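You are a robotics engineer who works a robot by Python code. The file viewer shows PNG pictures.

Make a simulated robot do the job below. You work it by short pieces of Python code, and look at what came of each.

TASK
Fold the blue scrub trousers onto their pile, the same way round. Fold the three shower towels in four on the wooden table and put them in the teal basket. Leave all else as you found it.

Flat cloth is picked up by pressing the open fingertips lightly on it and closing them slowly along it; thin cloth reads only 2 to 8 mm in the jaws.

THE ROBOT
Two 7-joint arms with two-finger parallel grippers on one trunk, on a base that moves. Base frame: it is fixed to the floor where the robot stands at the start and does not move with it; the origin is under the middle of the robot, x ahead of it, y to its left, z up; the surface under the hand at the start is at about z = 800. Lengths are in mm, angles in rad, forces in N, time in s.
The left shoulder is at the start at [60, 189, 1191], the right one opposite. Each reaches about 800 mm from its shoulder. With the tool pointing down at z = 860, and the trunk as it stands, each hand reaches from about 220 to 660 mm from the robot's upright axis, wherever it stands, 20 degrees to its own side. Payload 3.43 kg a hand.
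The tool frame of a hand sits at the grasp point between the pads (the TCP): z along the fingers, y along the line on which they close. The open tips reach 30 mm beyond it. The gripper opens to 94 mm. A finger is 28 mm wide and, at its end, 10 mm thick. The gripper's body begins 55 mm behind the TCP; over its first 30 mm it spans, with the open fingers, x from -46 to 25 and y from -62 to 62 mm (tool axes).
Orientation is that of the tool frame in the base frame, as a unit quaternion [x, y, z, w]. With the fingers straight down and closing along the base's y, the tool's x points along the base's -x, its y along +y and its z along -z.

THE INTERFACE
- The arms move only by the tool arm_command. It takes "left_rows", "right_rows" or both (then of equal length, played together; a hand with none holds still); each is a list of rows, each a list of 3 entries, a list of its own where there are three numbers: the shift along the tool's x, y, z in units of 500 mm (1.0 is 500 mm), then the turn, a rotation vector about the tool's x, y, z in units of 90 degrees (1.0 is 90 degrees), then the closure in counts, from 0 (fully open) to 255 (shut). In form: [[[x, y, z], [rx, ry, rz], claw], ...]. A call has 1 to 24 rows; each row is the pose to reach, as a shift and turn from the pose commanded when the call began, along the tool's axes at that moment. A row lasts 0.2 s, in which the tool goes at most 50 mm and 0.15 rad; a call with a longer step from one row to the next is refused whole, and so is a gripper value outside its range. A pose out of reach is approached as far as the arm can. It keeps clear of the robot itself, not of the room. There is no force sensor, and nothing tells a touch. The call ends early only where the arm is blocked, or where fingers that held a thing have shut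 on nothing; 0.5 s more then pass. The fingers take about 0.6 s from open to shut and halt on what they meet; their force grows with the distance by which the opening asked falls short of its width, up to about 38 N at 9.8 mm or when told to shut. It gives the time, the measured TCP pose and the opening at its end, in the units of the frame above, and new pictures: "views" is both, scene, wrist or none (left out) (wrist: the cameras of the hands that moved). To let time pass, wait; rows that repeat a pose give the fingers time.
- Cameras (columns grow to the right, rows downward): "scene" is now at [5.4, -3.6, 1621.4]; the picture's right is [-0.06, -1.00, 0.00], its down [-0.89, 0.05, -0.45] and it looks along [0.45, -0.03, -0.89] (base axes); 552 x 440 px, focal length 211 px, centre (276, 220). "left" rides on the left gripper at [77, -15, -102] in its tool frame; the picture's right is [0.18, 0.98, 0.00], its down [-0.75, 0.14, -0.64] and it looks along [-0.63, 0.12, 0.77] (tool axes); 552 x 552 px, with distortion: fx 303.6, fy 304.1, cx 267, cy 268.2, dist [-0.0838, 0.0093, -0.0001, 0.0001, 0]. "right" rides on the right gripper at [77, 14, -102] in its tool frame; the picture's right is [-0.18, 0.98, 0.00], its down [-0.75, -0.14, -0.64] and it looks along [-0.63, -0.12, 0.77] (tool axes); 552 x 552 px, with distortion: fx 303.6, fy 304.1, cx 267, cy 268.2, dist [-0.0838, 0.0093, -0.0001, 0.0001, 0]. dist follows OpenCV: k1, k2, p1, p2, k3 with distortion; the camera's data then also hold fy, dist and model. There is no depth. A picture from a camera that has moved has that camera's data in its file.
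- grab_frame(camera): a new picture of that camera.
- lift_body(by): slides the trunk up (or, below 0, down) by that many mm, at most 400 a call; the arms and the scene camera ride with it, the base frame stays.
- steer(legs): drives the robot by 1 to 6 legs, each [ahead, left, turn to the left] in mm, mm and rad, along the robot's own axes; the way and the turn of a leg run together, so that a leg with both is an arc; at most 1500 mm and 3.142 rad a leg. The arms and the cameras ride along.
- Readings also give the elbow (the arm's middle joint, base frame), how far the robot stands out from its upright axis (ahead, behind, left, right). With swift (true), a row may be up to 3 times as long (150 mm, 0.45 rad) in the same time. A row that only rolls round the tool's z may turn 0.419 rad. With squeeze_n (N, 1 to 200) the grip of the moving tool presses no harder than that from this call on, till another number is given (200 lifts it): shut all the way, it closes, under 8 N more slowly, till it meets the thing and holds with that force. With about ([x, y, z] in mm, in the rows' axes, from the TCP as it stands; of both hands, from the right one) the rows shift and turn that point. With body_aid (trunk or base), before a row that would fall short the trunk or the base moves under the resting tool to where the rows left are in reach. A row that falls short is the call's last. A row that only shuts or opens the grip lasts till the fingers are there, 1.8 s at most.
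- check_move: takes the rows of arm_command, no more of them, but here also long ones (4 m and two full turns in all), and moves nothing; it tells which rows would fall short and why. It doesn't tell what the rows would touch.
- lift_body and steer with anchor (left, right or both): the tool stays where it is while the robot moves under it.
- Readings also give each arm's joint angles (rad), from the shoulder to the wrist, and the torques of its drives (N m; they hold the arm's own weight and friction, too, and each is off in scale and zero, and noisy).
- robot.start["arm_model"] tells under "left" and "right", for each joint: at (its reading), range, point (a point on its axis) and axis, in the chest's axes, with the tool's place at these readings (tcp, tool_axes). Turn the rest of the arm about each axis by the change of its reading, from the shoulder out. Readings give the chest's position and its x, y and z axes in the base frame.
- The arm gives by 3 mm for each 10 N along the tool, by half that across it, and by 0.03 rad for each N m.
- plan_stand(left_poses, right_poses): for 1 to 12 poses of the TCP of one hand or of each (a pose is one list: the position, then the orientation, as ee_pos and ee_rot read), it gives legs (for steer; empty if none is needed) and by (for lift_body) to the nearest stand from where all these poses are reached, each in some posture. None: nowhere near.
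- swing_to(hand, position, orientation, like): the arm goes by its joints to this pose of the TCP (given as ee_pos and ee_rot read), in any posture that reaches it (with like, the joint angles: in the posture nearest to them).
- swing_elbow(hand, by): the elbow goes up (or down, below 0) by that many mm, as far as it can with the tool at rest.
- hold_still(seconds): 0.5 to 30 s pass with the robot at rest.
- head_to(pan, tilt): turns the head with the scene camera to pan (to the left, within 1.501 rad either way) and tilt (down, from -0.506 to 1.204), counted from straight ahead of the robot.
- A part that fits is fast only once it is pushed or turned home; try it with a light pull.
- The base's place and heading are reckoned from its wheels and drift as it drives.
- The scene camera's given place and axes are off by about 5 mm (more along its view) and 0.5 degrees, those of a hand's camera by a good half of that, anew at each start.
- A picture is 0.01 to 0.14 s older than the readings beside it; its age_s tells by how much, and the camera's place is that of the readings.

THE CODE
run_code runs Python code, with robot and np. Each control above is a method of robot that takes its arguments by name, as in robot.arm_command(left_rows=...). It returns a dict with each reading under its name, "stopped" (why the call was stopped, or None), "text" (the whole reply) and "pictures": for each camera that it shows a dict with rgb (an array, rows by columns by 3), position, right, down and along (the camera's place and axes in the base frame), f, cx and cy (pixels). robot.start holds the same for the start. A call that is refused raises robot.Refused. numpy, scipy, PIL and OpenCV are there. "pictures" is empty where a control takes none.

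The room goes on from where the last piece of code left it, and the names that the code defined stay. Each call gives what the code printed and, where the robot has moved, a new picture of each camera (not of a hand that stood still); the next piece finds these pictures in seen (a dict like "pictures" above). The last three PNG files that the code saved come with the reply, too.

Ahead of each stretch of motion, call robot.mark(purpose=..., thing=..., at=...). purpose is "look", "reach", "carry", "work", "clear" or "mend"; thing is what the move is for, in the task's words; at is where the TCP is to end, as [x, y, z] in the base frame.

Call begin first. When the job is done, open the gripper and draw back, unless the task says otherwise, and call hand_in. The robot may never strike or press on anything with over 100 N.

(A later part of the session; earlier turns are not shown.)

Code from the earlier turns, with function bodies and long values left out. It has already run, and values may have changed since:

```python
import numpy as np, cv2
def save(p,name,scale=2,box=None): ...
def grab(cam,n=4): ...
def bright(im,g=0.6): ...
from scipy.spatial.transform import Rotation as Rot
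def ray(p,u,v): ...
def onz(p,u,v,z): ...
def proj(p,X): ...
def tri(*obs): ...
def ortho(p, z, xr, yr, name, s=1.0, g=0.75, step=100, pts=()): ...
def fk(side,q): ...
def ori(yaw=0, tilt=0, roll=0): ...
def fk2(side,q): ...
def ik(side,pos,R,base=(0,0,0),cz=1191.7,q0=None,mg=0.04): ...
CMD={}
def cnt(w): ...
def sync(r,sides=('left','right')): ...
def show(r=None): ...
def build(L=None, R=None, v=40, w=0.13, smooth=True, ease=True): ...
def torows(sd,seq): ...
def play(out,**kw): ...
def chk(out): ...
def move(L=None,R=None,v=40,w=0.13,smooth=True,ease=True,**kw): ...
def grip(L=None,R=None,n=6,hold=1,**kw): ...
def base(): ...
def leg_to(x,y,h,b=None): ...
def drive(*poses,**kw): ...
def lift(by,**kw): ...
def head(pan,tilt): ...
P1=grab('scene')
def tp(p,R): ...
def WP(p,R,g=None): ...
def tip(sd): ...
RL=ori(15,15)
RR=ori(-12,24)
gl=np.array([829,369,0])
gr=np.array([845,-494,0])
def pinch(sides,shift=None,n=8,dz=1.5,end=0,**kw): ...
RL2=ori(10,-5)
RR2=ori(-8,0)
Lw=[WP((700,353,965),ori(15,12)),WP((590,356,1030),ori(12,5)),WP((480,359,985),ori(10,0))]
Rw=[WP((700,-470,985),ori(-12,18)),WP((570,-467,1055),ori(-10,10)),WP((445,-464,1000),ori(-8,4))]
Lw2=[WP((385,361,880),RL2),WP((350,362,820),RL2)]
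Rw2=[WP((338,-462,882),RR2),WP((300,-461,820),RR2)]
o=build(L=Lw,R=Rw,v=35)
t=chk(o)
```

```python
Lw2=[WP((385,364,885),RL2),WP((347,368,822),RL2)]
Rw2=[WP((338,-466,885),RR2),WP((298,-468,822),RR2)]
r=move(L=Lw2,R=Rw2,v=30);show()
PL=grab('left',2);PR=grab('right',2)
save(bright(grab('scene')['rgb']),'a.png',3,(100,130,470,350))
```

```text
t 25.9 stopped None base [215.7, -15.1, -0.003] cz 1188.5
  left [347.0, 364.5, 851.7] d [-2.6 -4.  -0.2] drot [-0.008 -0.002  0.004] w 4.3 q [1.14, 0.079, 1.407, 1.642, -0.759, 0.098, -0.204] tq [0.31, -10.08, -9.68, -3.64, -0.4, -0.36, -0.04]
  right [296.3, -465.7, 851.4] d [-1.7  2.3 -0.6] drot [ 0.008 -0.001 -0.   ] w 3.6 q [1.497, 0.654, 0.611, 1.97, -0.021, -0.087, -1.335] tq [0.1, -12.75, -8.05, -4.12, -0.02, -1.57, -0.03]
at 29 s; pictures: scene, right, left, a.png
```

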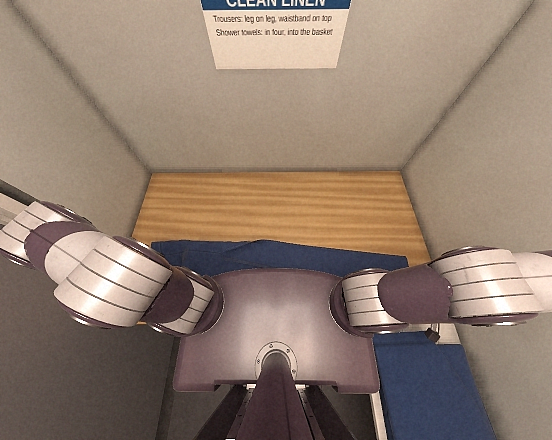

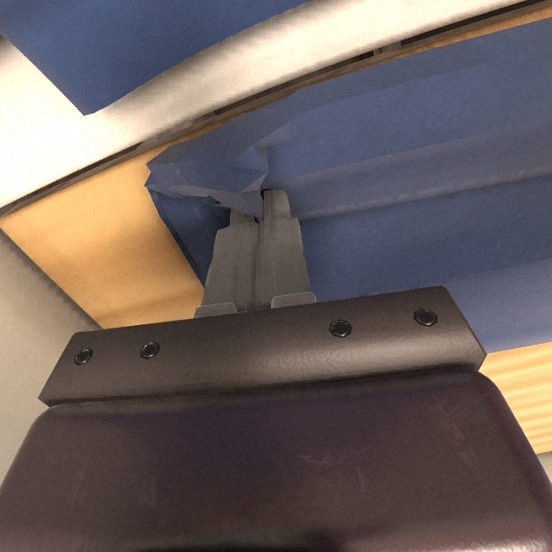

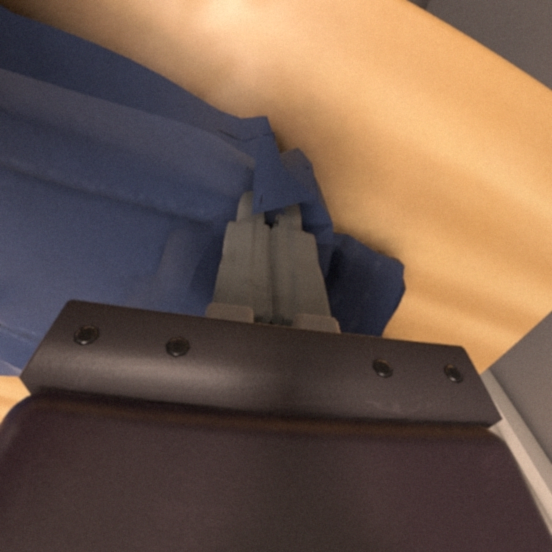

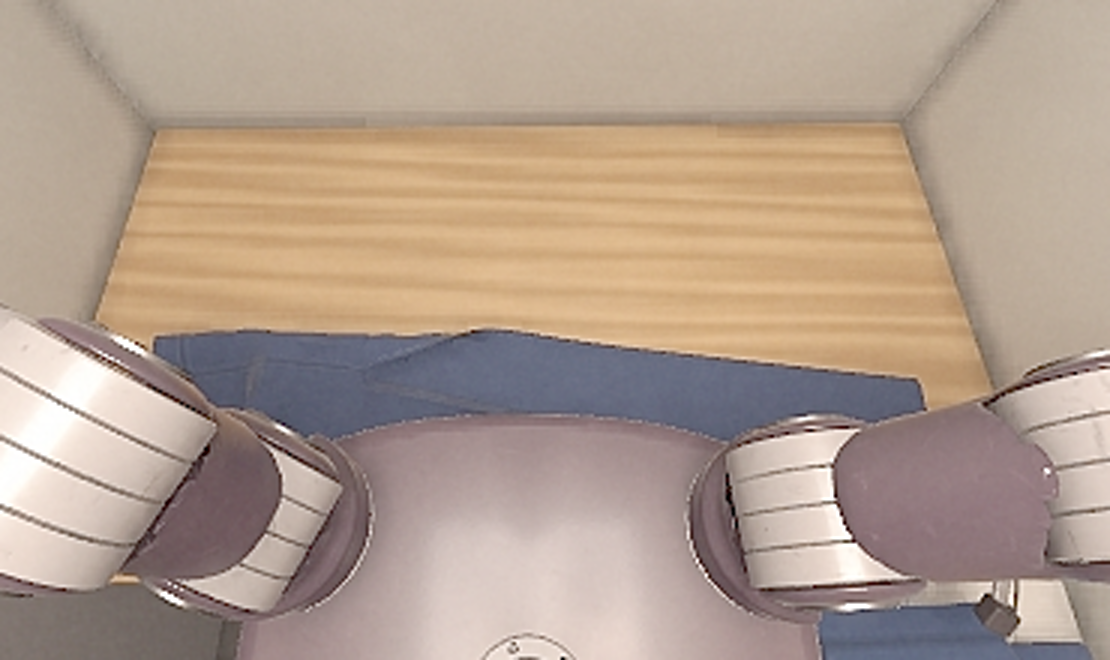

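```python
PS=grab('scene')
ortho(PS,805,(200,700),(-700,700),'a.png',1.0,g=0.5)
ortho(PL,810,(200,650),(50,620),'b.png',2,g=0.5,step=50)
ortho(PR,810,(180,600),(-640,0),'c.png',2,g=0.5,step=50)
```

```text
at 29 s; pictures: a.png, b.png, c.png
```

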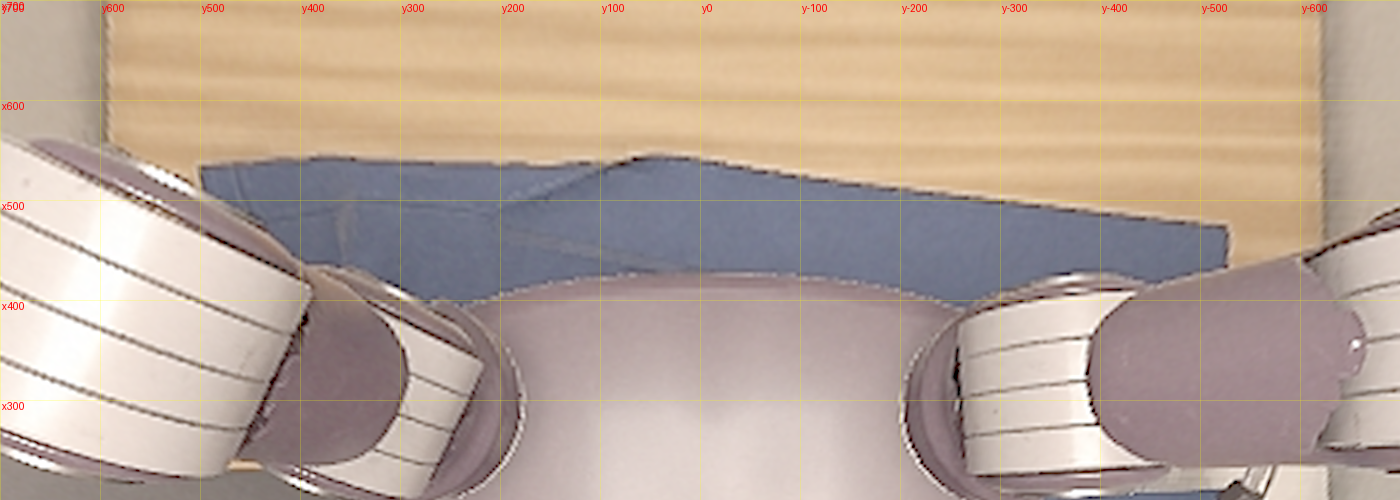

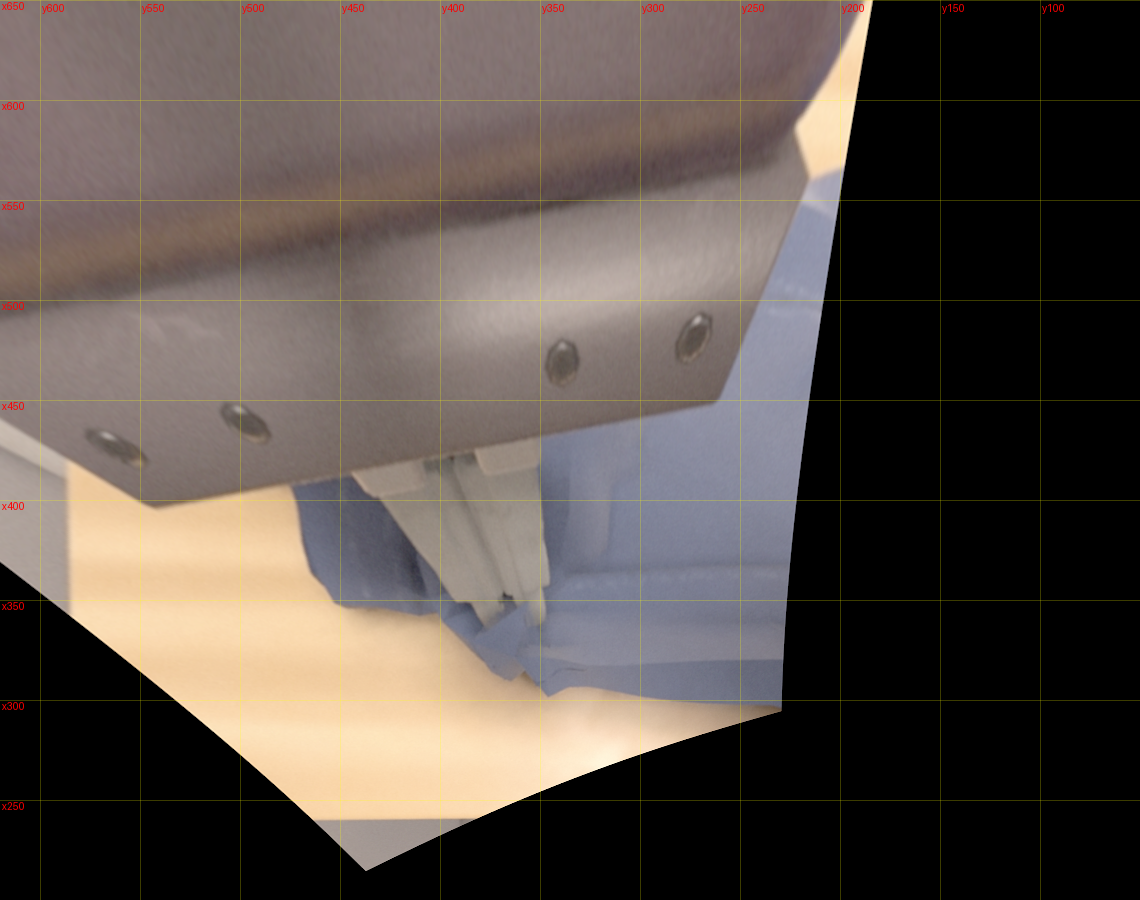

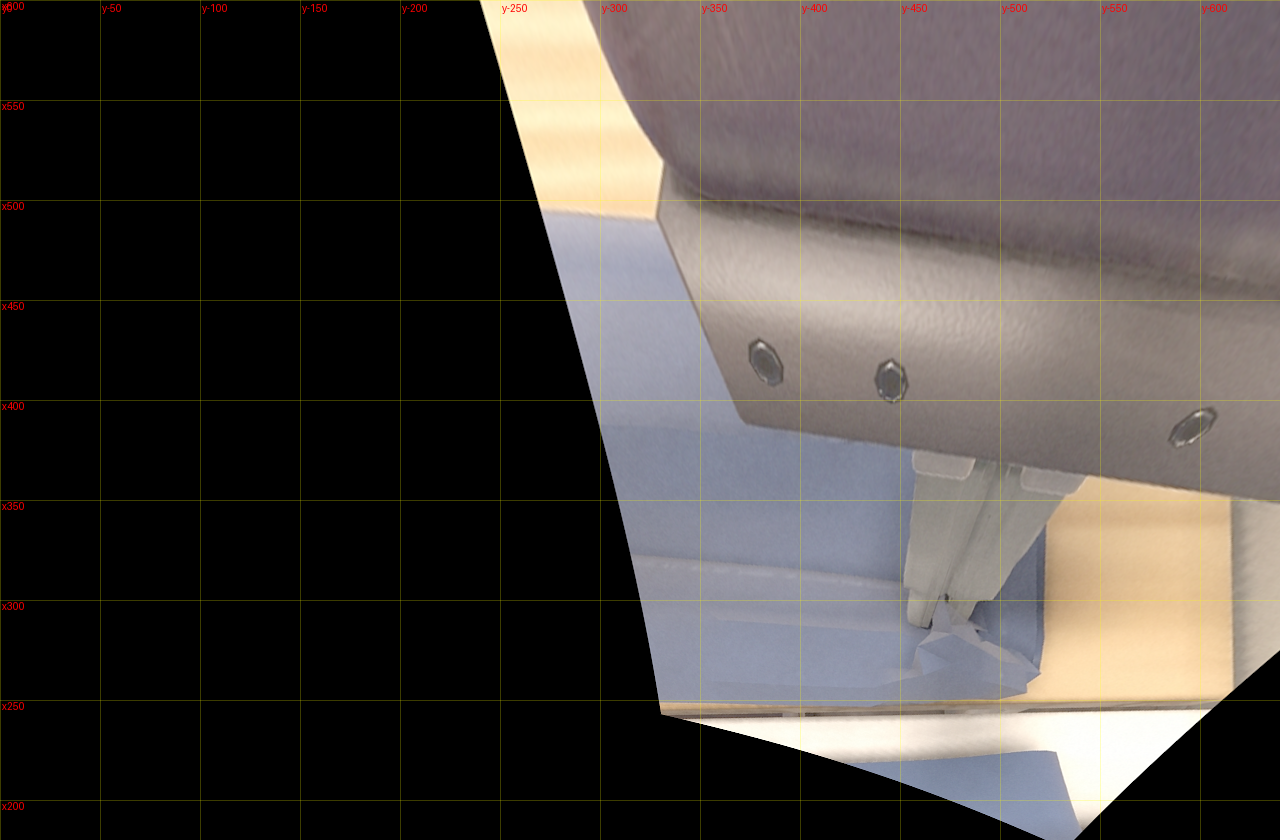

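```python
robot.mark(purpose="mend",thing="blue scrub trousers",at=[600,360,1020])
r=move(L=[WP((440,360,935),ori(10,5))],R=[WP((400,-464,935),ori(-8,10))],v=35);show()
r=drive((10,-10,0),anchor='both');show()
PS=grab('scene');ortho(PS,805,(200,700),(-700,700),'a.png',1.0,g=0.5)
```

```text
t 30.5 stopped None base [215.7, -15.1, -0.003] cz 1188.4
  left [436.4, 358.4, 963.5] d [-1.  -1.1 -1.4] drot [-0.002  0.003  0.006] w 4.1 q [0.895, 0.496, 0.113, 2.532, -0.738, -0.086, 0.023] tq [0.77, -10.22, -6.65, -1.98, -0.18, -0.38, -0.11]
  right [393.2, -461.8, 964.1] d [-1.6  1.5 -0.4] drot [ 0.01  -0.003  0.002] w 3.6 q [1.267, 0.712, -0.218, 2.55, -1.752, -0.168, 0.632] tq [1.19, -10.0, -5.47, -3.95, 0.0, -0.02, 0.05]
t 32.2 stopped None base [191.6, -10.4, -0.006] cz 1188.6
  left [437.4, 357.5, 963.2] d [0. 0. 0.] drot [0. 0. 0.] w 4.1 q [0.798, 0.646, -0.136, 2.592, -1.1, -0.059, 0.482] tq [0.77, -11.75, -6.67, -2.2, -0.2, 0.01, -0.02]
  right [394.0, -461.9, 963.6] d [0. 0. 0.] drot [0. 0. 0.] w 3.6 q [1.166, 0.724, -0.218, 2.506, -1.848, -0.164, 0.831] tq [0.86, -11.01, -5.88, -3.84, 0.14, 0.27, -0.02]
at 34 s; pictures: scene, right, left, a.png
```

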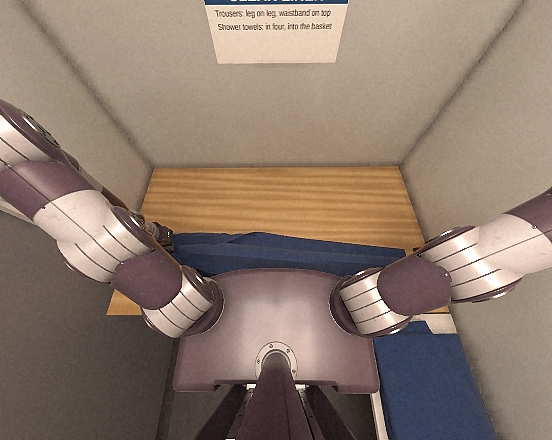

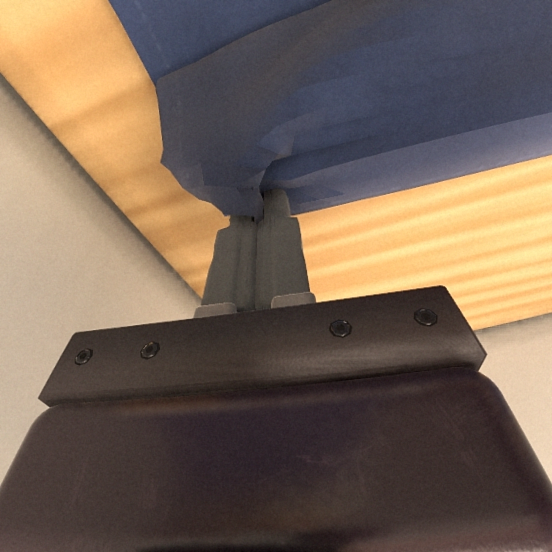

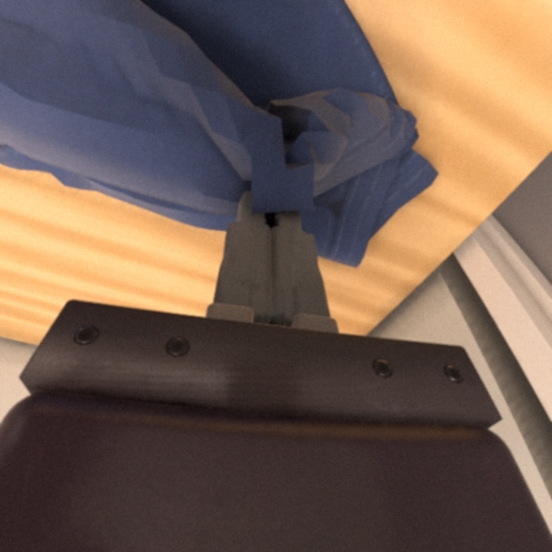

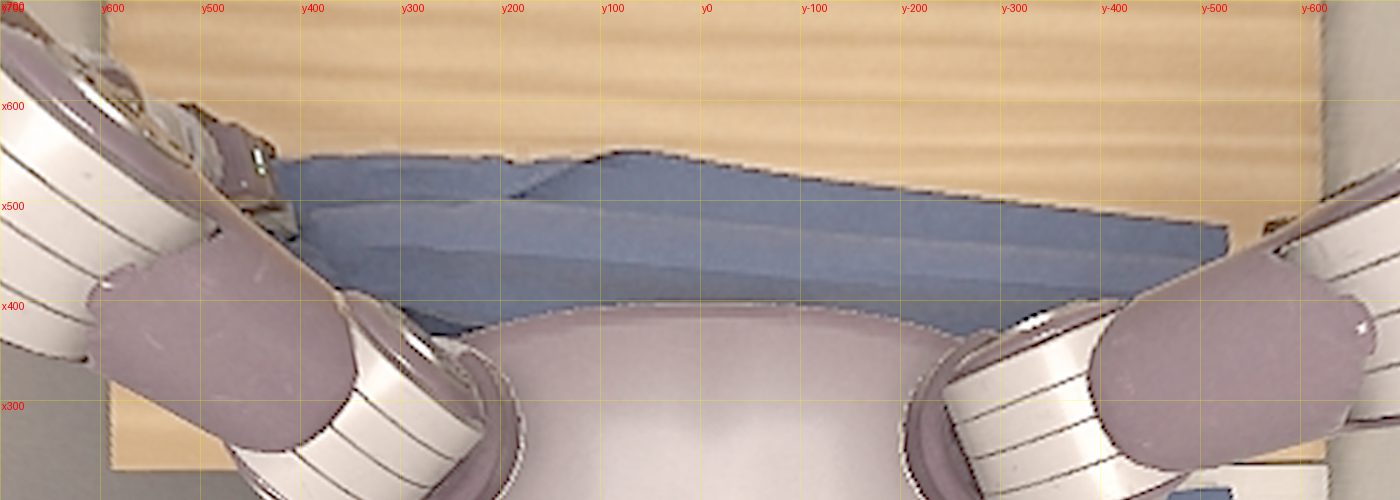

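```python
print(r['text'])
CMD['left'][1]=ori(10,5);CMD['right'][1]=Rot.from_quat(r['right_ee_rot']);sync(r)
o=build(L=[WP((560,358,1010),ori(10,25)),WP((680,356,1010),ori(10,45))],R=[WP((520,-464,1020),ori(-8,25)),WP((660,-467,1030),ori(-8,45))],v=35)
print(chk(o))
```

```text
time: 32.2
left_ee_pos: [437.4, 357.5, 963.2]
left_ee_rot: [-0.089, 0.995, 0.001, 0.042]
left_grip_width: 4.1
left_joint angles: [0.798, 0.646, -0.136, 2.592, -1.1, -0.059, 0.482]
left_joint torques: [0.77, -11.75, -6.67, -2.2, -0.2, 0.01, -0.02]
left_elbow: [388.0, 322.9, 1436.1]
right_ee_pos: [394.0, -461.9, 963.6]
right_ee_rot: [0.069, 0.994, -0.001, 0.089]
right_grip_width: 3.6
right_joint angles: [1.166, 0.724, -0.218, 2.506, -1.848, -0.164, 0.831]
right_joint torques: [0.86, -11.01, -5.88, -3.84, 0.14, 0.27, -0.02]
right_elbow: [330.0, -396.1, 1428.2]
trunk travel left (down, up): [-760.0, 230.0]
robot x, y, heading: [191.6, -10.4, -0.006]
stands out: [300.0, 230.0, 420.0, 500.0]
chest position: [186.8, -11.3, 1188.6]
chest axes: [[1.0, 0.0006, -0.0006], [-0.0006, 1.0, -0.0001], [0.0006, 0.0001, 1.0]]
head pan, tilt: [0.0, 1.1]
cut short: leg 1
every row is in reach
at 34 s; pictures: scene
```

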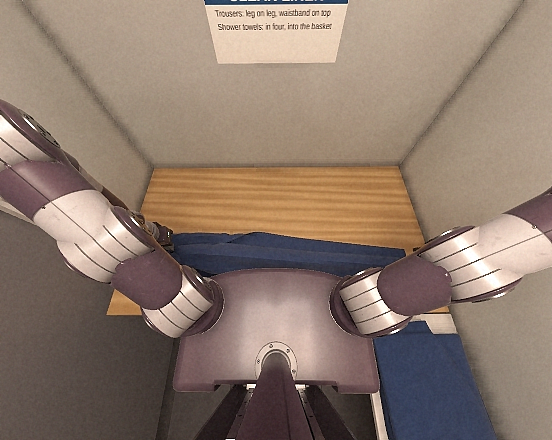

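```python
RLt=ori(10,50);RRt=ori(-8,50)
o=build(L=[WP((545,357,995),ori(10,25)),WP((640,355,1010),RLt)],R=[WP((510,-463,1000),ori(-8,28)),WP((610,-466,1015),RRt)],v=35)
print(chk(o));r=play(o);show()
r=drive((10,-10,0),anchor='both');show();print(r['text'][-60:])
PS=grab('scene');ortho(PS,805,(200,800),(-700,700),'a.png',1.0,g=0.5)
```

```text
every row is in reach
t 35.9 stopped None base [191.6, -10.3, -0.006] cz 1185.4
  left [617.1, 350.4, 1028.4] d [-0.3 -0.6 -0.9] drot [-0.003  0.004 -0.003] w 4.1 q [0.595, 0.119, 0.775, 2.012, -0.541, -0.658, 0.162] tq [1.23, -10.74, -9.45, -3.69, 0.47, -1.11, -0.06]
  right [586.5, -462.9, 1033.1] d [-0.7 -0.1 -1.2] drot [ 0.005 -0.004  0.001] w 3.6 q [0.92, 0.71, -0.159, 2.393, -0.925, -0.747, 0.211] tq [1.62, -11.67, -6.68, -4.44, 0.63, -1.02, 0.03]
t 40.5 stopped None base [8.3, -8.5, 0.004] cz 1185.6
  left [623.0, 348.6, 1026.7] d [0. 0. 0.] drot [0. 0. 0.] w 4.1 q [0.346, 0.572, 0.511, 1.456, -0.496, -0.295, 0.36] tq [1.64, -16.18, -11.43, -5.1, 0.18, -0.86, -0.02]
  right [590.0, -463.9, 1032.6] d [0. 0. 0.] drot [0. 0. 0.] w 3.6 q [0.59, 0.958, -0.239, 1.848, -0.951, -0.419, 0.614] tq [1.96, -15.8, -9.09, -5.97, 0.41, -0.51, 0.07]
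 0.0002], [0.0013, -0.0002, 1.0]]
head pan, tilt: [0.0, 1.1]
at 42 s; pictures: scene, right, left, a.png
```

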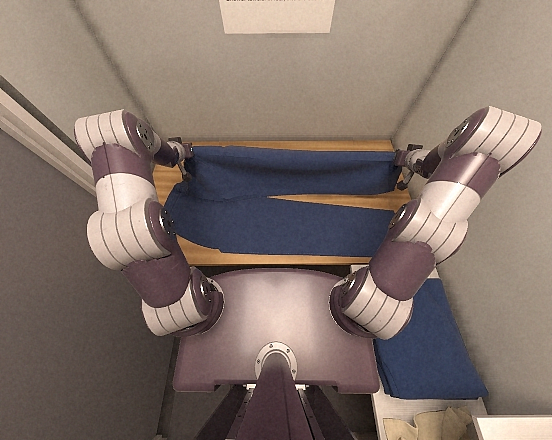

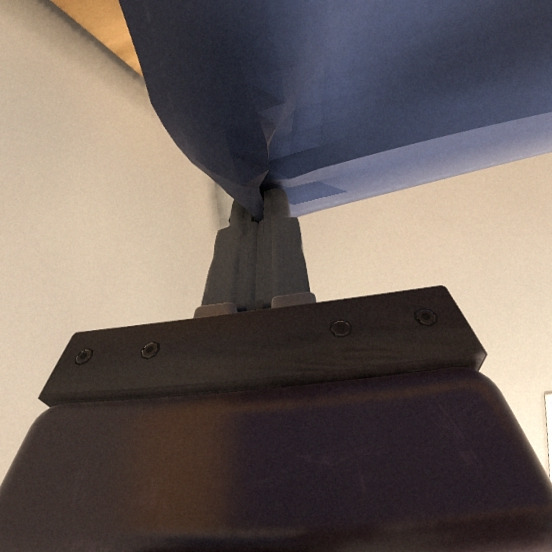

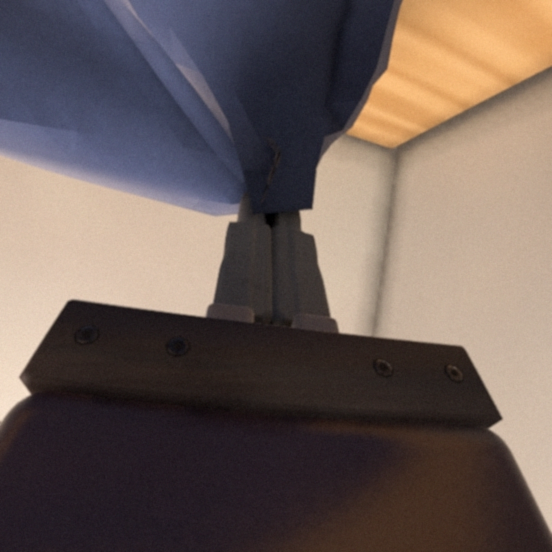

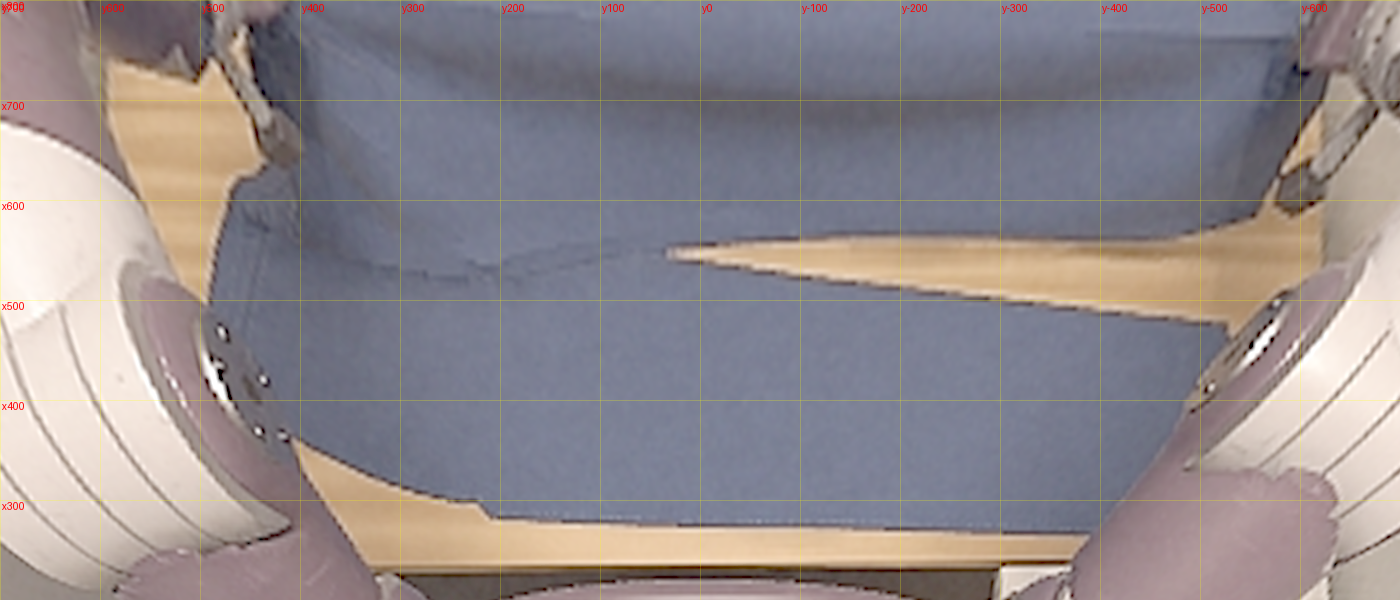

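```python
RLt=ori(8,58);RRt=ori(-8,58)
o=build(L=[WP((735,353,995),RLt)],R=[WP((700,-466,1005),RRt)],v=25)
print(chk(o));r=play(o);show()
PS=grab('scene');ortho(PS,805,(200,800),(-700,700),'a.png',1.0,g=0.5)
```

```text
every row is in reach
t 43.4 stopped None base [8.4, -8.6, 0.004] cz 1185.6
  left [708.4, 348.9, 1009.7] d [-1.4 -0.6 -1.2] drot [-0.003  0.003 -0.002] w 4.1 q [0.304, 0.876, 0.407, 1.133, -0.485, -0.312, 0.377] tq [1.57, -18.65, -12.22, -5.79, 0.11, -1.02, -0.04]
  right [674.3, -462.1, 1020.1] d [-0.5  0.4 -0.8] drot [0.003 0.006 0.004] w 3.6 q [0.508, 1.173, -0.253, 1.527, -0.853, -0.415, 0.609] tq [2.06, -17.78, -9.97, -6.18, 0.54, -0.81, 0.0]
at 45 s; pictures: scene, right, left, a.png
```

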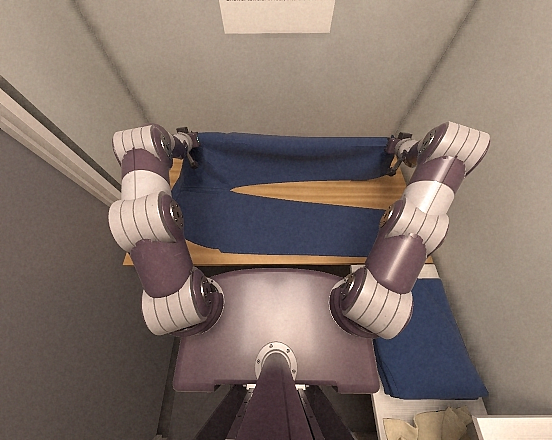

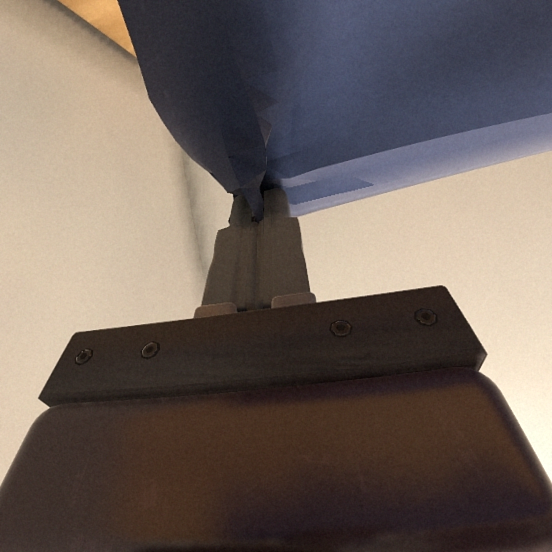

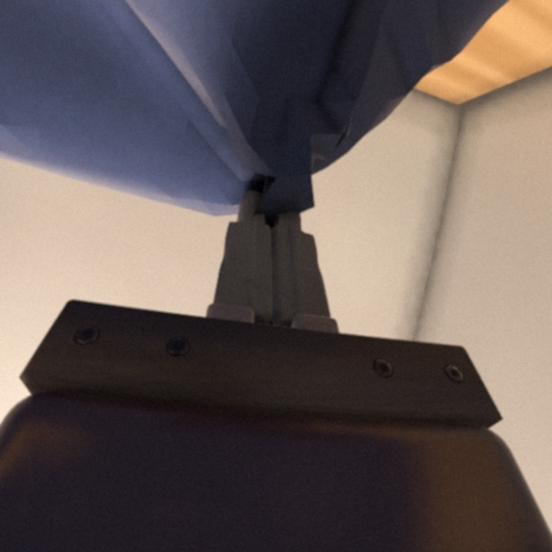

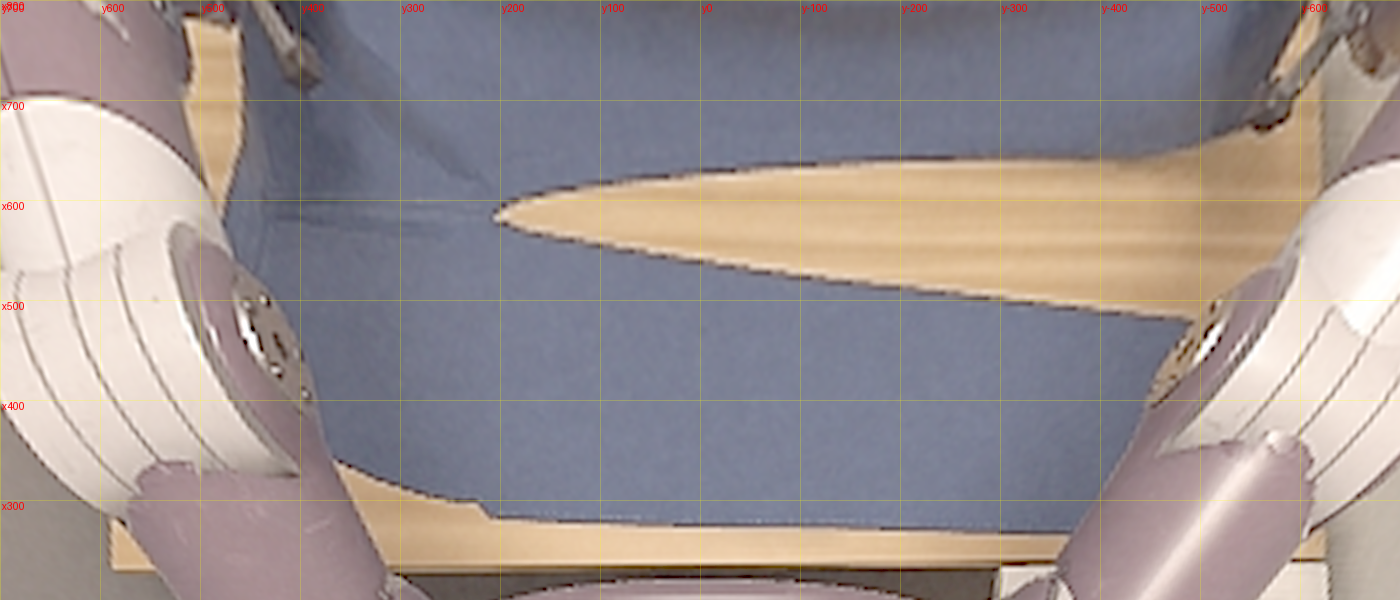

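```python
print(tri((PR,84,114),(P1,*[float(a) for a in proj(P1,[211,-520,820])])))
Lw=[WP((610,355,1000),RLt),WP((530,357,960),RLt),WP((475,359,905),RLt)]
Rw=[WP((570,-466,1000),RRt),WP((480,-465,960),RRt),WP((425,-464,905),RRt)]
print(chk(build(L=Lw+[WP((420,360,850),RLt)],R=Rw+[WP((370,-464,855),RRt)],v=30)))
o=build(L=Lw,R=Rw,v=30);t=chk(o);print(t)
if 'every row' in t:
    r=play(o);show()
    PS=grab('scene');ortho(PS,805,(200,800),(-700,700),'a.png',1.0,g=0.5)
```

```text
(array([ 217.2, -410.7,  998.9]), [5.0, 5.0])
every row is in reach
every row is in reach
t 47.8 stopped None base [8.4, -8.6, 0.004] cz 1185.5
  left [449.0, 354.4, 920.7] d [-0.8 -1.1 -0.2] drot [-0.01  -0.004 -0.006] w 4.3 q [0.637, 0.518, 0.974, 1.707, -0.496, -1.066, -0.023] tq [0.88, -12.94, -8.47, -1.79, 0.6, -1.19, -0.06]
  right [398.8, -459.7, 921.8] d [-1.   0.8  0.9] drot [0.001 0.002 0.003] w 3.6 q [0.988, 1.016, 0.127, 2.162, -0.782, -1.124, -0.136] tq [1.45, -13.53, -6.65, -2.39, 0.63, -1.23, 0.03]
at 49 s; pictures: scene, right, left, a.png
```

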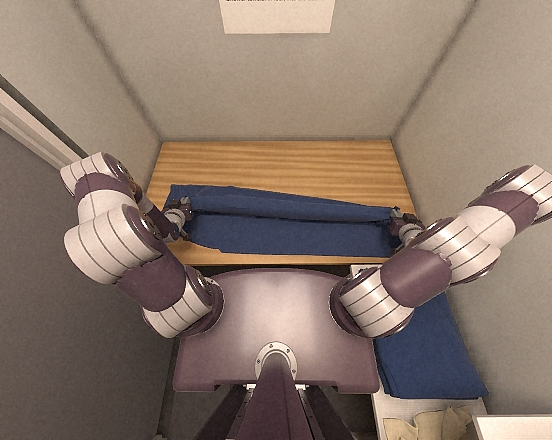

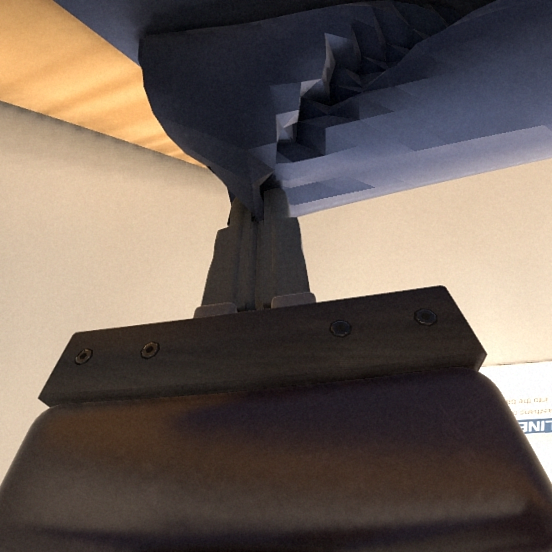

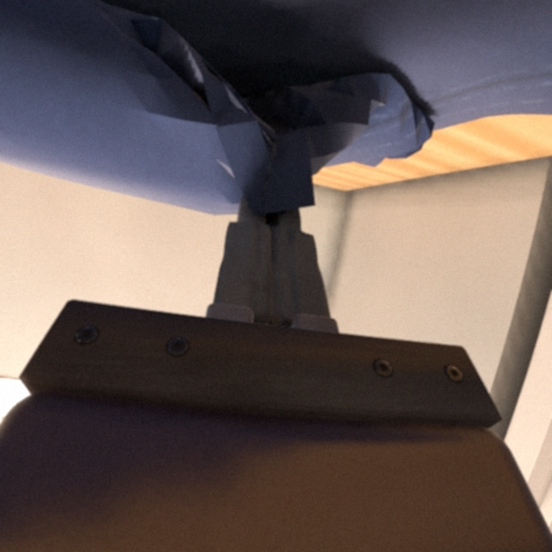

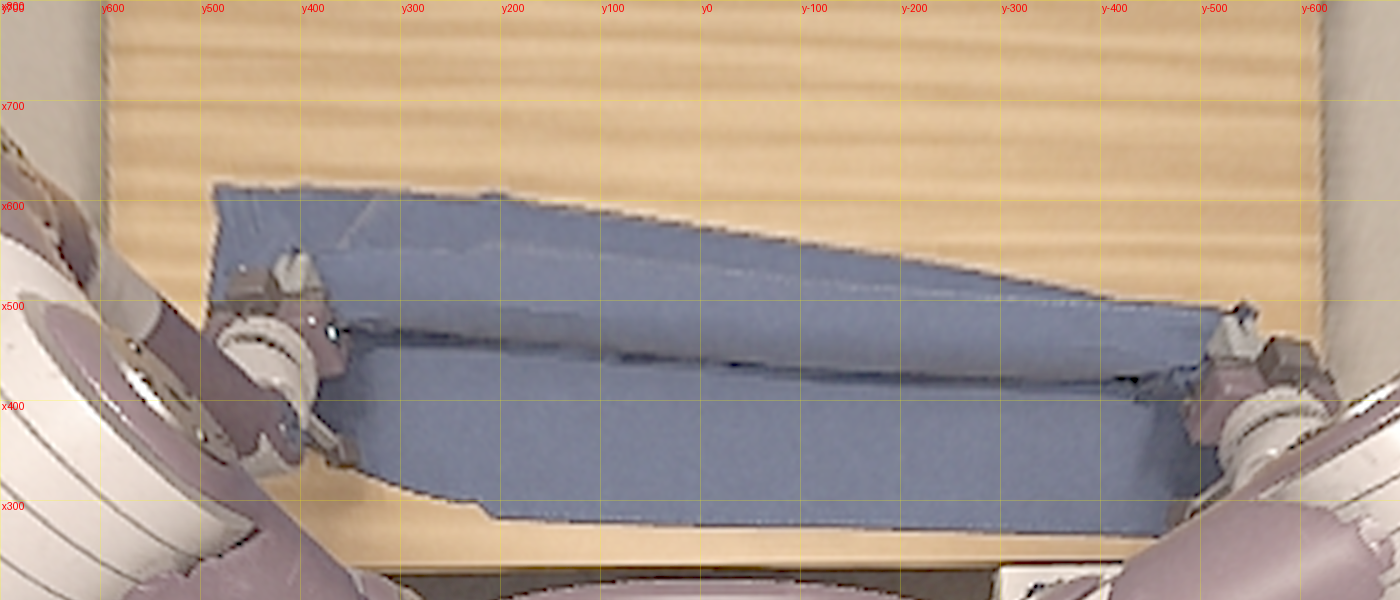

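```python
robot.mark(purpose="work",thing="blue scrub trousers",at=[380,360,865])
def seq(sd,L):  # explicit rows from (tip, rot, width)
    return [WP(*a) for a in L]
o={'left':seq('left',[((455,360,890),RLt,0),((428,361,868),RLt,0),((400,362,852),RLt,0),((365,363,848),ori(8,52),50),((335,363,856),ori(8,45),60),((325,363,885),ori(8,38),60)]),
   'right':seq('right',[((405,-464,892),RRt,0),((378,-465,874),RRt,0),((350,-466,862),RRt,0),((315,-467,856),ori(-8,52),50),((290,-467,864),ori(-8,45),60),((285,-467,892),ori(-8,38),60)])}
t=chk(o);print(t)
if 'every row' in t:
    r=play(o);show()
    PS=grab('scene');ortho(PS,805,(200,800),(-700,700),'a.png',1.0,g=0.5)
```

```text
every row is in reach
t 51.7 stopped None base [8.4, -8.6, 0.004] cz 1185.5
  left [306.3, 361.6, 907.5] d [-0.4  1.2 -1.1] drot [-0.001 -0.001 -0.002] w 59.6 q [0.972, 0.347, 0.969, 2.011, -0.693, -0.798, -0.192] tq [0.4, -10.1, -6.5, 0.15, -0.19, -0.73, -0.06]
  right [265.4, -464.0, 916.0] d [-1.3  0.4  0.4] drot [-0.     0.002 -0.   ] w 60.1 q [1.292, 0.84, 0.148, 2.33, -0.967, -0.749, -0.237] tq [0.27, -10.7, -4.64, -0.83, -0.06, -0.81, 0.06]
at 52 s; pictures: scene, right, left, a.png
```

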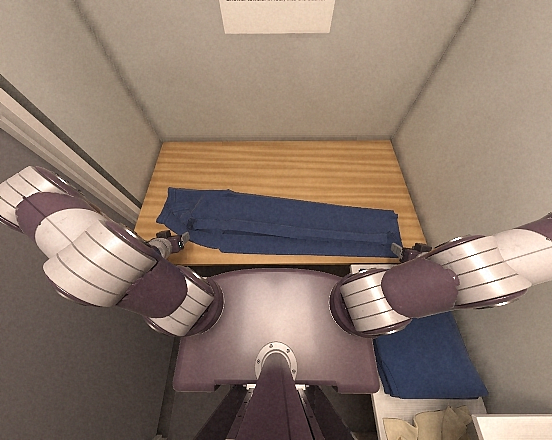

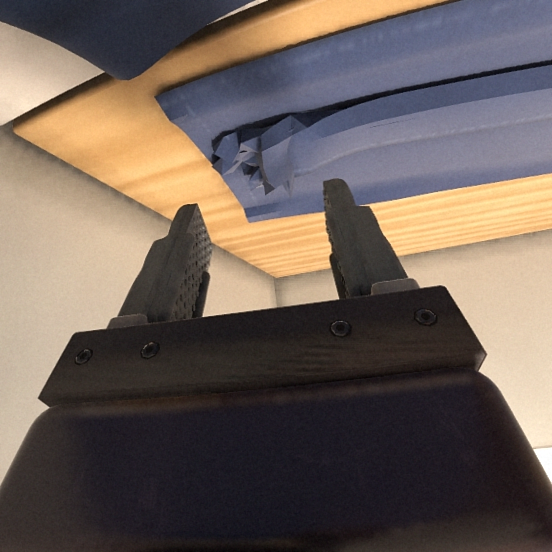

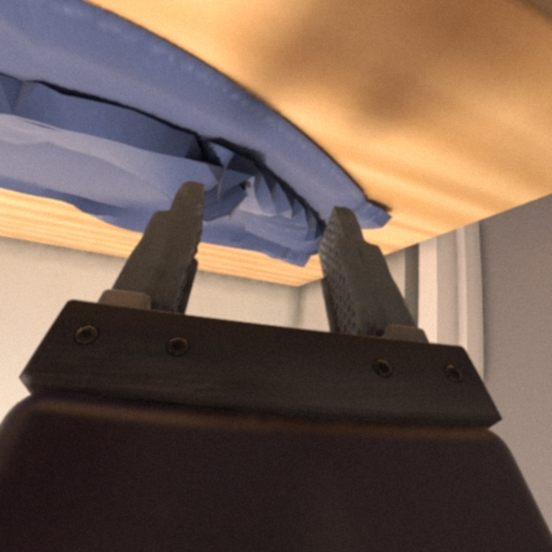

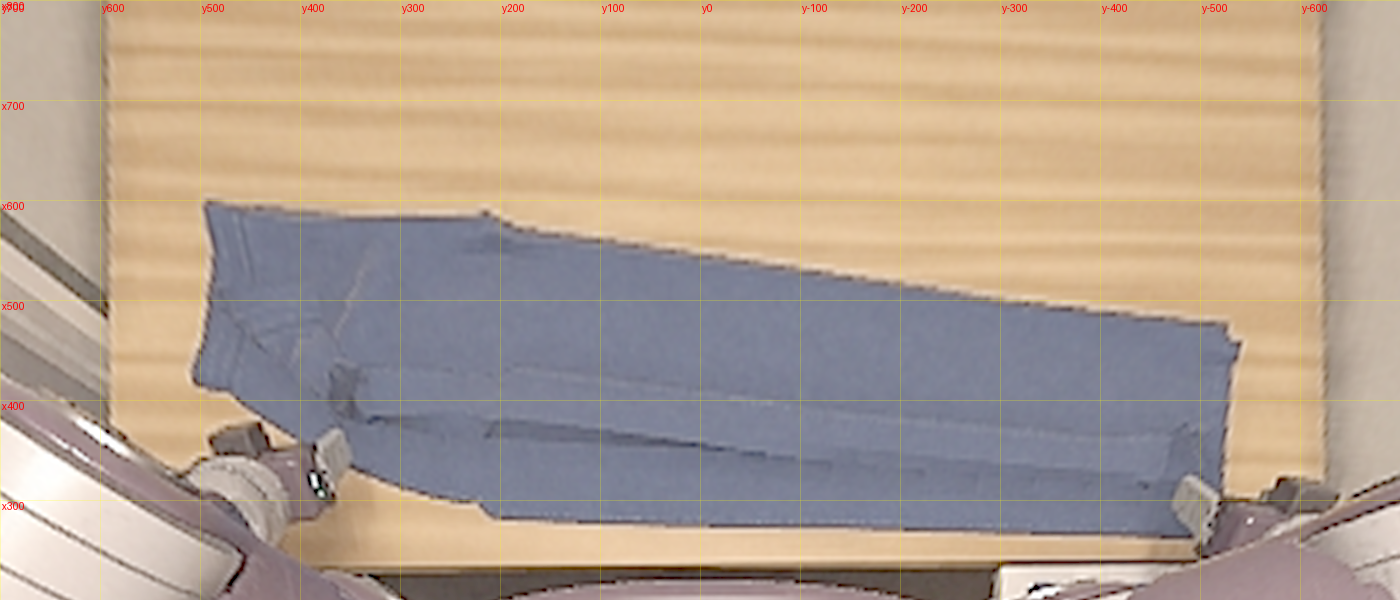

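```python
PL=grab('left',3);PR=grab('right',3)
save(bright(PR['rgb'][::-1,::-1]),'a.png',2.5,(0,280,552,552))
save(bright(PL['rgb'][::-1,::-1]),'b.png',2.5,(0,250,552,552))
im=PS['rgb'].astype(float);im=np.clip((im-20)*3.0,0,255).astype(np.uint8)
save(im,'c.png',5.5,(150,175,410,270))
```

```text
at 52 s; pictures: a.png, b.png, c.png
```

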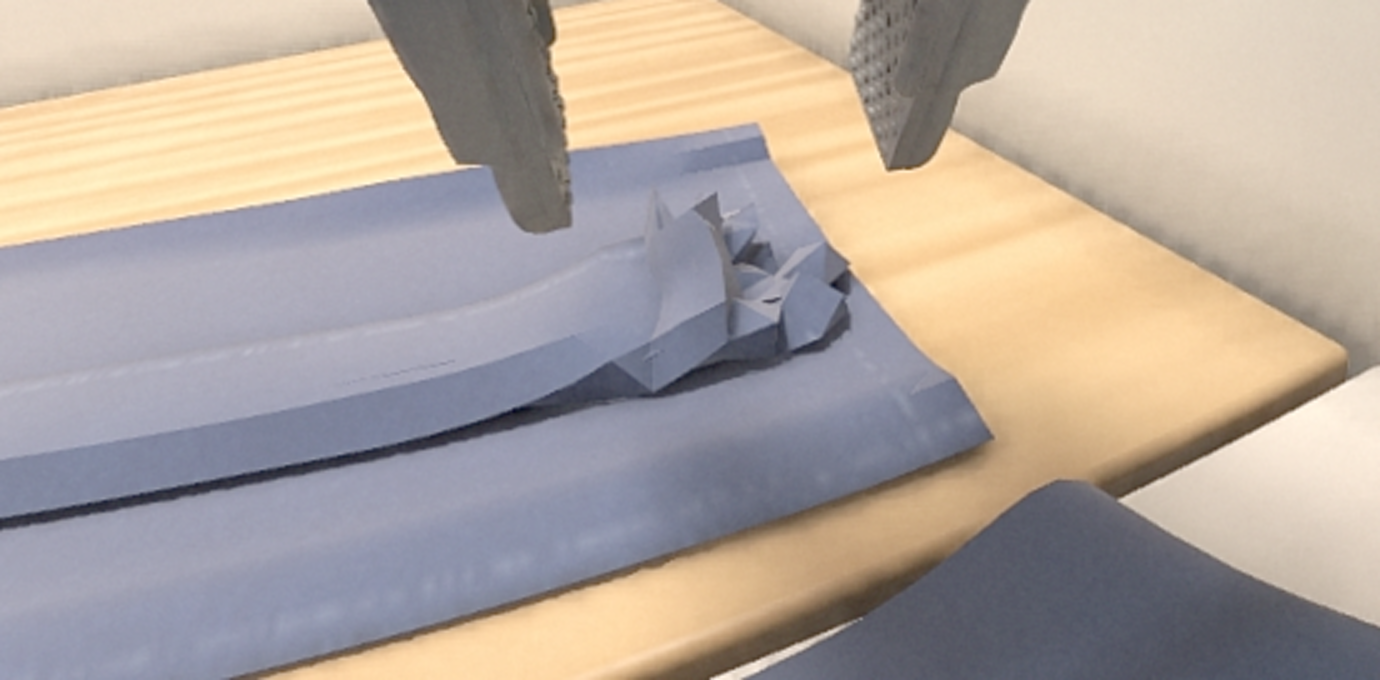

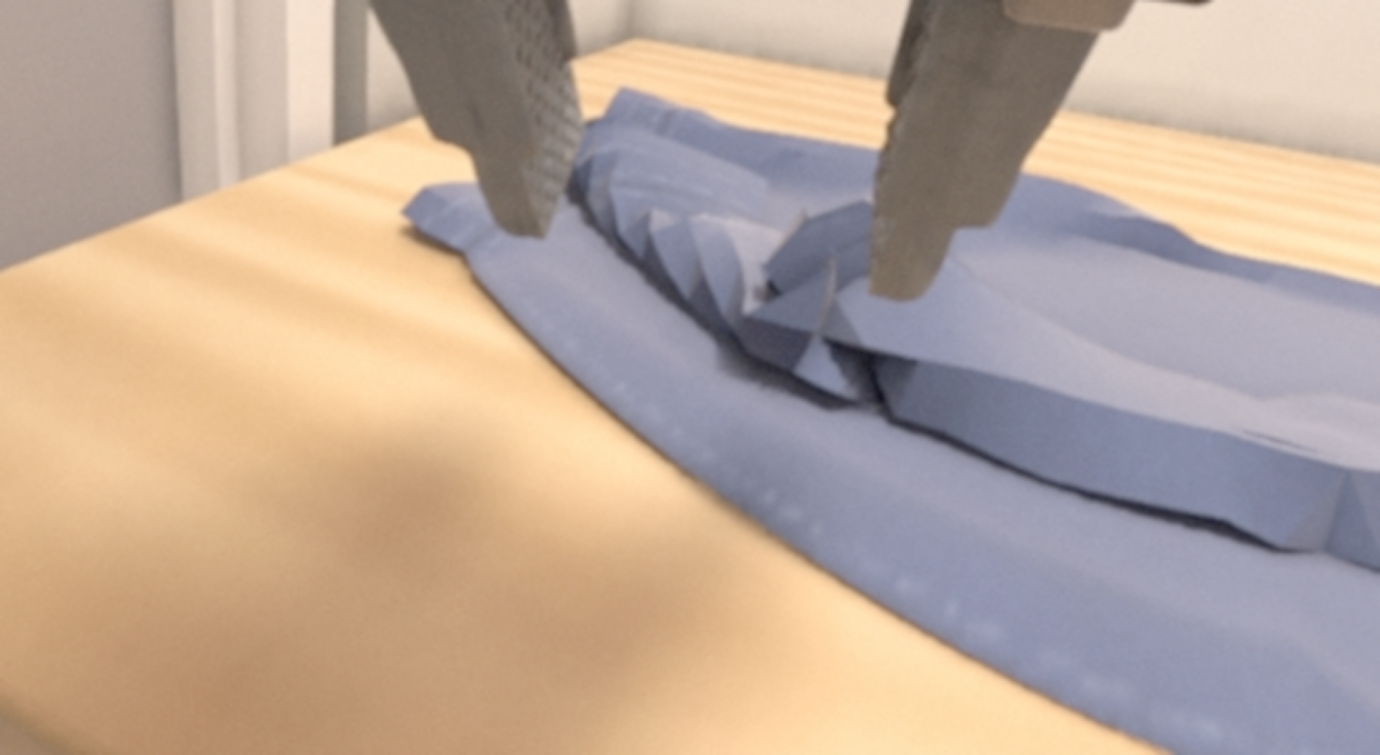

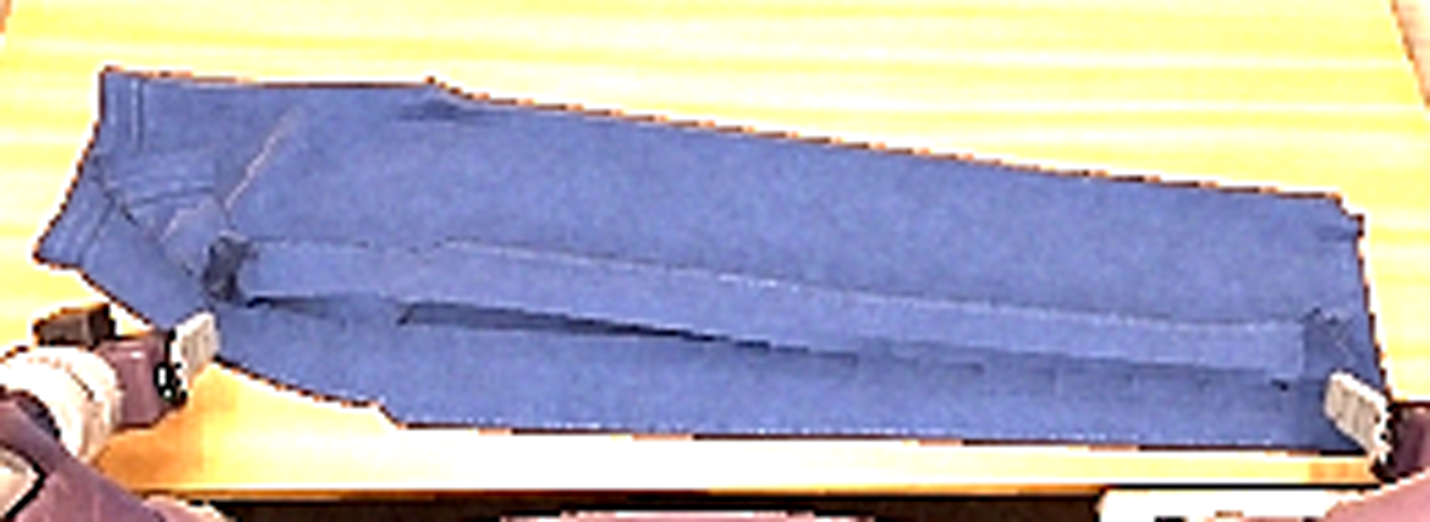

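```python
def segd(a,b,c,d):
    t=np.linspace(0,1,9)[:,None];P=a+(b-a)*t;Q=c+(d-c)*t
    return np.linalg.norm(P[:,None]-Q[None],axis=2).min()
def caps(pts,pos,R):
    pos=np.array(pos,float);z=R.apply([0,0,1]);y=R.apply([0,1,0])
    return [(pts[0],pts[1],70),(pts[1],pts[2],70),(pts[2],pts[3],70),(pts[3],pts[4],55),(pts[4],pts[5],45),(pts[5],pos-100*z,42),(pos-75*z-35*y,pos-75*z+35*y,35),(pos-100*z,pos+R.apply([77,0,-102]),20),(pos-60*z,pos+20*z,15)]
def clear2(L,R,b,cz=1185,verbose=False):
    b=(b[0],b[1],np.radians(b[2]));C=[];err=[];Q=[]
    for sd,w in(('left',L),('right',R)):
        q,e,pts=ik(sd,w[0],w[1],b,cz);C.append(caps(pts,w[0],w[1]));err.append(round(e,1));Q.append(q.round(2))
    d=min(segd(a[0],a[1],c[0],c[1])-a[2]-c[2] for a in C[0] for c in C[1])
    Rb=Rot.from_euler('z',b[2]);ch=1e9
    for cc in C:
        for a in cc[4:]:
            P=Rb.inv().apply(a[0]+(a[1]-a[0])*np.linspace(0,1,7)[:,None]-[b[0],b[1],cz])
            dd=np.maximum(np.maximum([-115,-215,-230]-P,P-[140,215,-100]),0);ch=min(ch,np.linalg.norm(dd,axis=1).min()-a[2])
    if verbose: print(Q)
    return err,round(d),round(ch)
V=ori()
def W(x,y,z,R=V): return WP((x,y,z),R)
print('hem start')
for b in[(130,-20,-60),(120,-20,-45),(150,-20,-35),(150,-30,-25)]:
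    print(b,[clear2(W(475,yy,805),W(305,yy,805),b) for yy in(-515,-470)])
print('hem end')
for b in[(30,-10,-10),(100,0,-10),(100,200,-10),(100,250,-30)]:
    print(b,[clear2(W(480+dx,155,815),W(310+dx,155,815),b) for dx in(0,90)])
print('waist start')
for b in[(60,330,-10),(150,330,0),(200,330,0)]:
    print(b,[clear2(W(575+dx,490,815),W(420+dx,490,815),b) for dx in(0,110)])
print('waist end')
for b in[(110,0,-10),(170,0,0),(200,0,0)]:
    print(b,[clear2(W(570+dx,-200,825),W(415+dx,-200,825),b) for dx in(0,40)])
```

```text
hem start
(130, -20, -60) [([1.5, 0.0], 31, 266), ([0.0, 0.0], 31, 251)]
(120, -20, -45) [([45.2, 0.0], 31, 243), ([10.3, 0.0], 31, 237)]
(150, -20, -35) [([66.6, 0.0], 31, 196), ([29.8, 0.0], 31, 193)]
(150, -30, -25) [([85.6, 0.0], 31, 154), ([47.8, 0.0], 31, 162)]
hem end
(30, -10, -10) [([0.0, 0.0], -18, 12), ([0.0, 0.0], -11, 100)]
(100, 0, -10) [([0.0, 0.0], -43, -12), ([0.0, 0.0], -15, 33)]
(100, 200, -10) [([0.0, 0.0], -46, -12), ([0.0, 0.0], -21, 68)]
(100, 250, -30) [([0.0, 0.0], -7, 4), ([0.0, 0.0], 14, 81)]
waist start
(60, 330, -10) [([0.0, 0.0], -8, 91), ([0.0, 9.4], -3, 159)]
(150, 330, 0) [([0.0, 0.0], -26, 34), ([0.0, 0.0], -27, 143)]
(200, 330, 0) [([0.0, 0.0], -30, -11), ([0.0, 0.0], -25, 93)]
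waist end
(110, 0, -10) [([0.0, 0.0], 10, 99), ([0.0, 0.0], 14, 139)]
(170, 0, 0) [([0.0, 0.0], -5, 8), ([0.0, 0.0], 7, 48)]
(200, 0, 0) [([0.0, 0.0], -14, -20), ([0.0, 0.0], -2, 18)]
at 52 s; pictures: none, as the robot has not moved
```

```python
robot.mark(purpose="mend",thing="blue scrub trousers",at=[575,470,870])
r=drive((125,-10,0))
RL=ori(0,15);RR=ori(0,8)
o=build(L=[WP((560,455,880),RL,50)],R=[WP((445,-497,880),RR,50)],v=35);t=chk(o);print(t)
if 'every row' in t:
    r=play(o);show()
    PL=grab('left',2);PR=grab('right',2)
    ortho(PL,806,(380,680),(280,620),'a.png',2.5,step=50)
    ortho(PR,806,(280,580),(-630,-300),'b.png',2.5,step=50)
```

```text
every row is in reach
t 55.7 stopped None base [125.6, -9.2, -0.002] cz 1185.3
  left [551.4, 455.0, 909.6] d [-0.8  0.   0.6] drot [-0.002 -0.001 -0.002] w 51.7 q [0.733, 1.058, -0.211, 1.892, -2.424, -0.272, 1.728] tq [0.03, -16.11, -8.62, -2.79, -0.08, 0.04, -0.06]
  right [439.5, -497.2, 909.3] d [-1.3 -0.2 -0.4] drot [ 0.004  0.002 -0.004] w 50.0 q [0.916, 0.984, -0.222, 2.108, -2.601, -0.218, 1.698] tq [0.52, -13.42, -6.24, -2.82, -0.06, -0.18, 0.12]
at 56 s; pictures: scene, right, left, a.png, b.png
```

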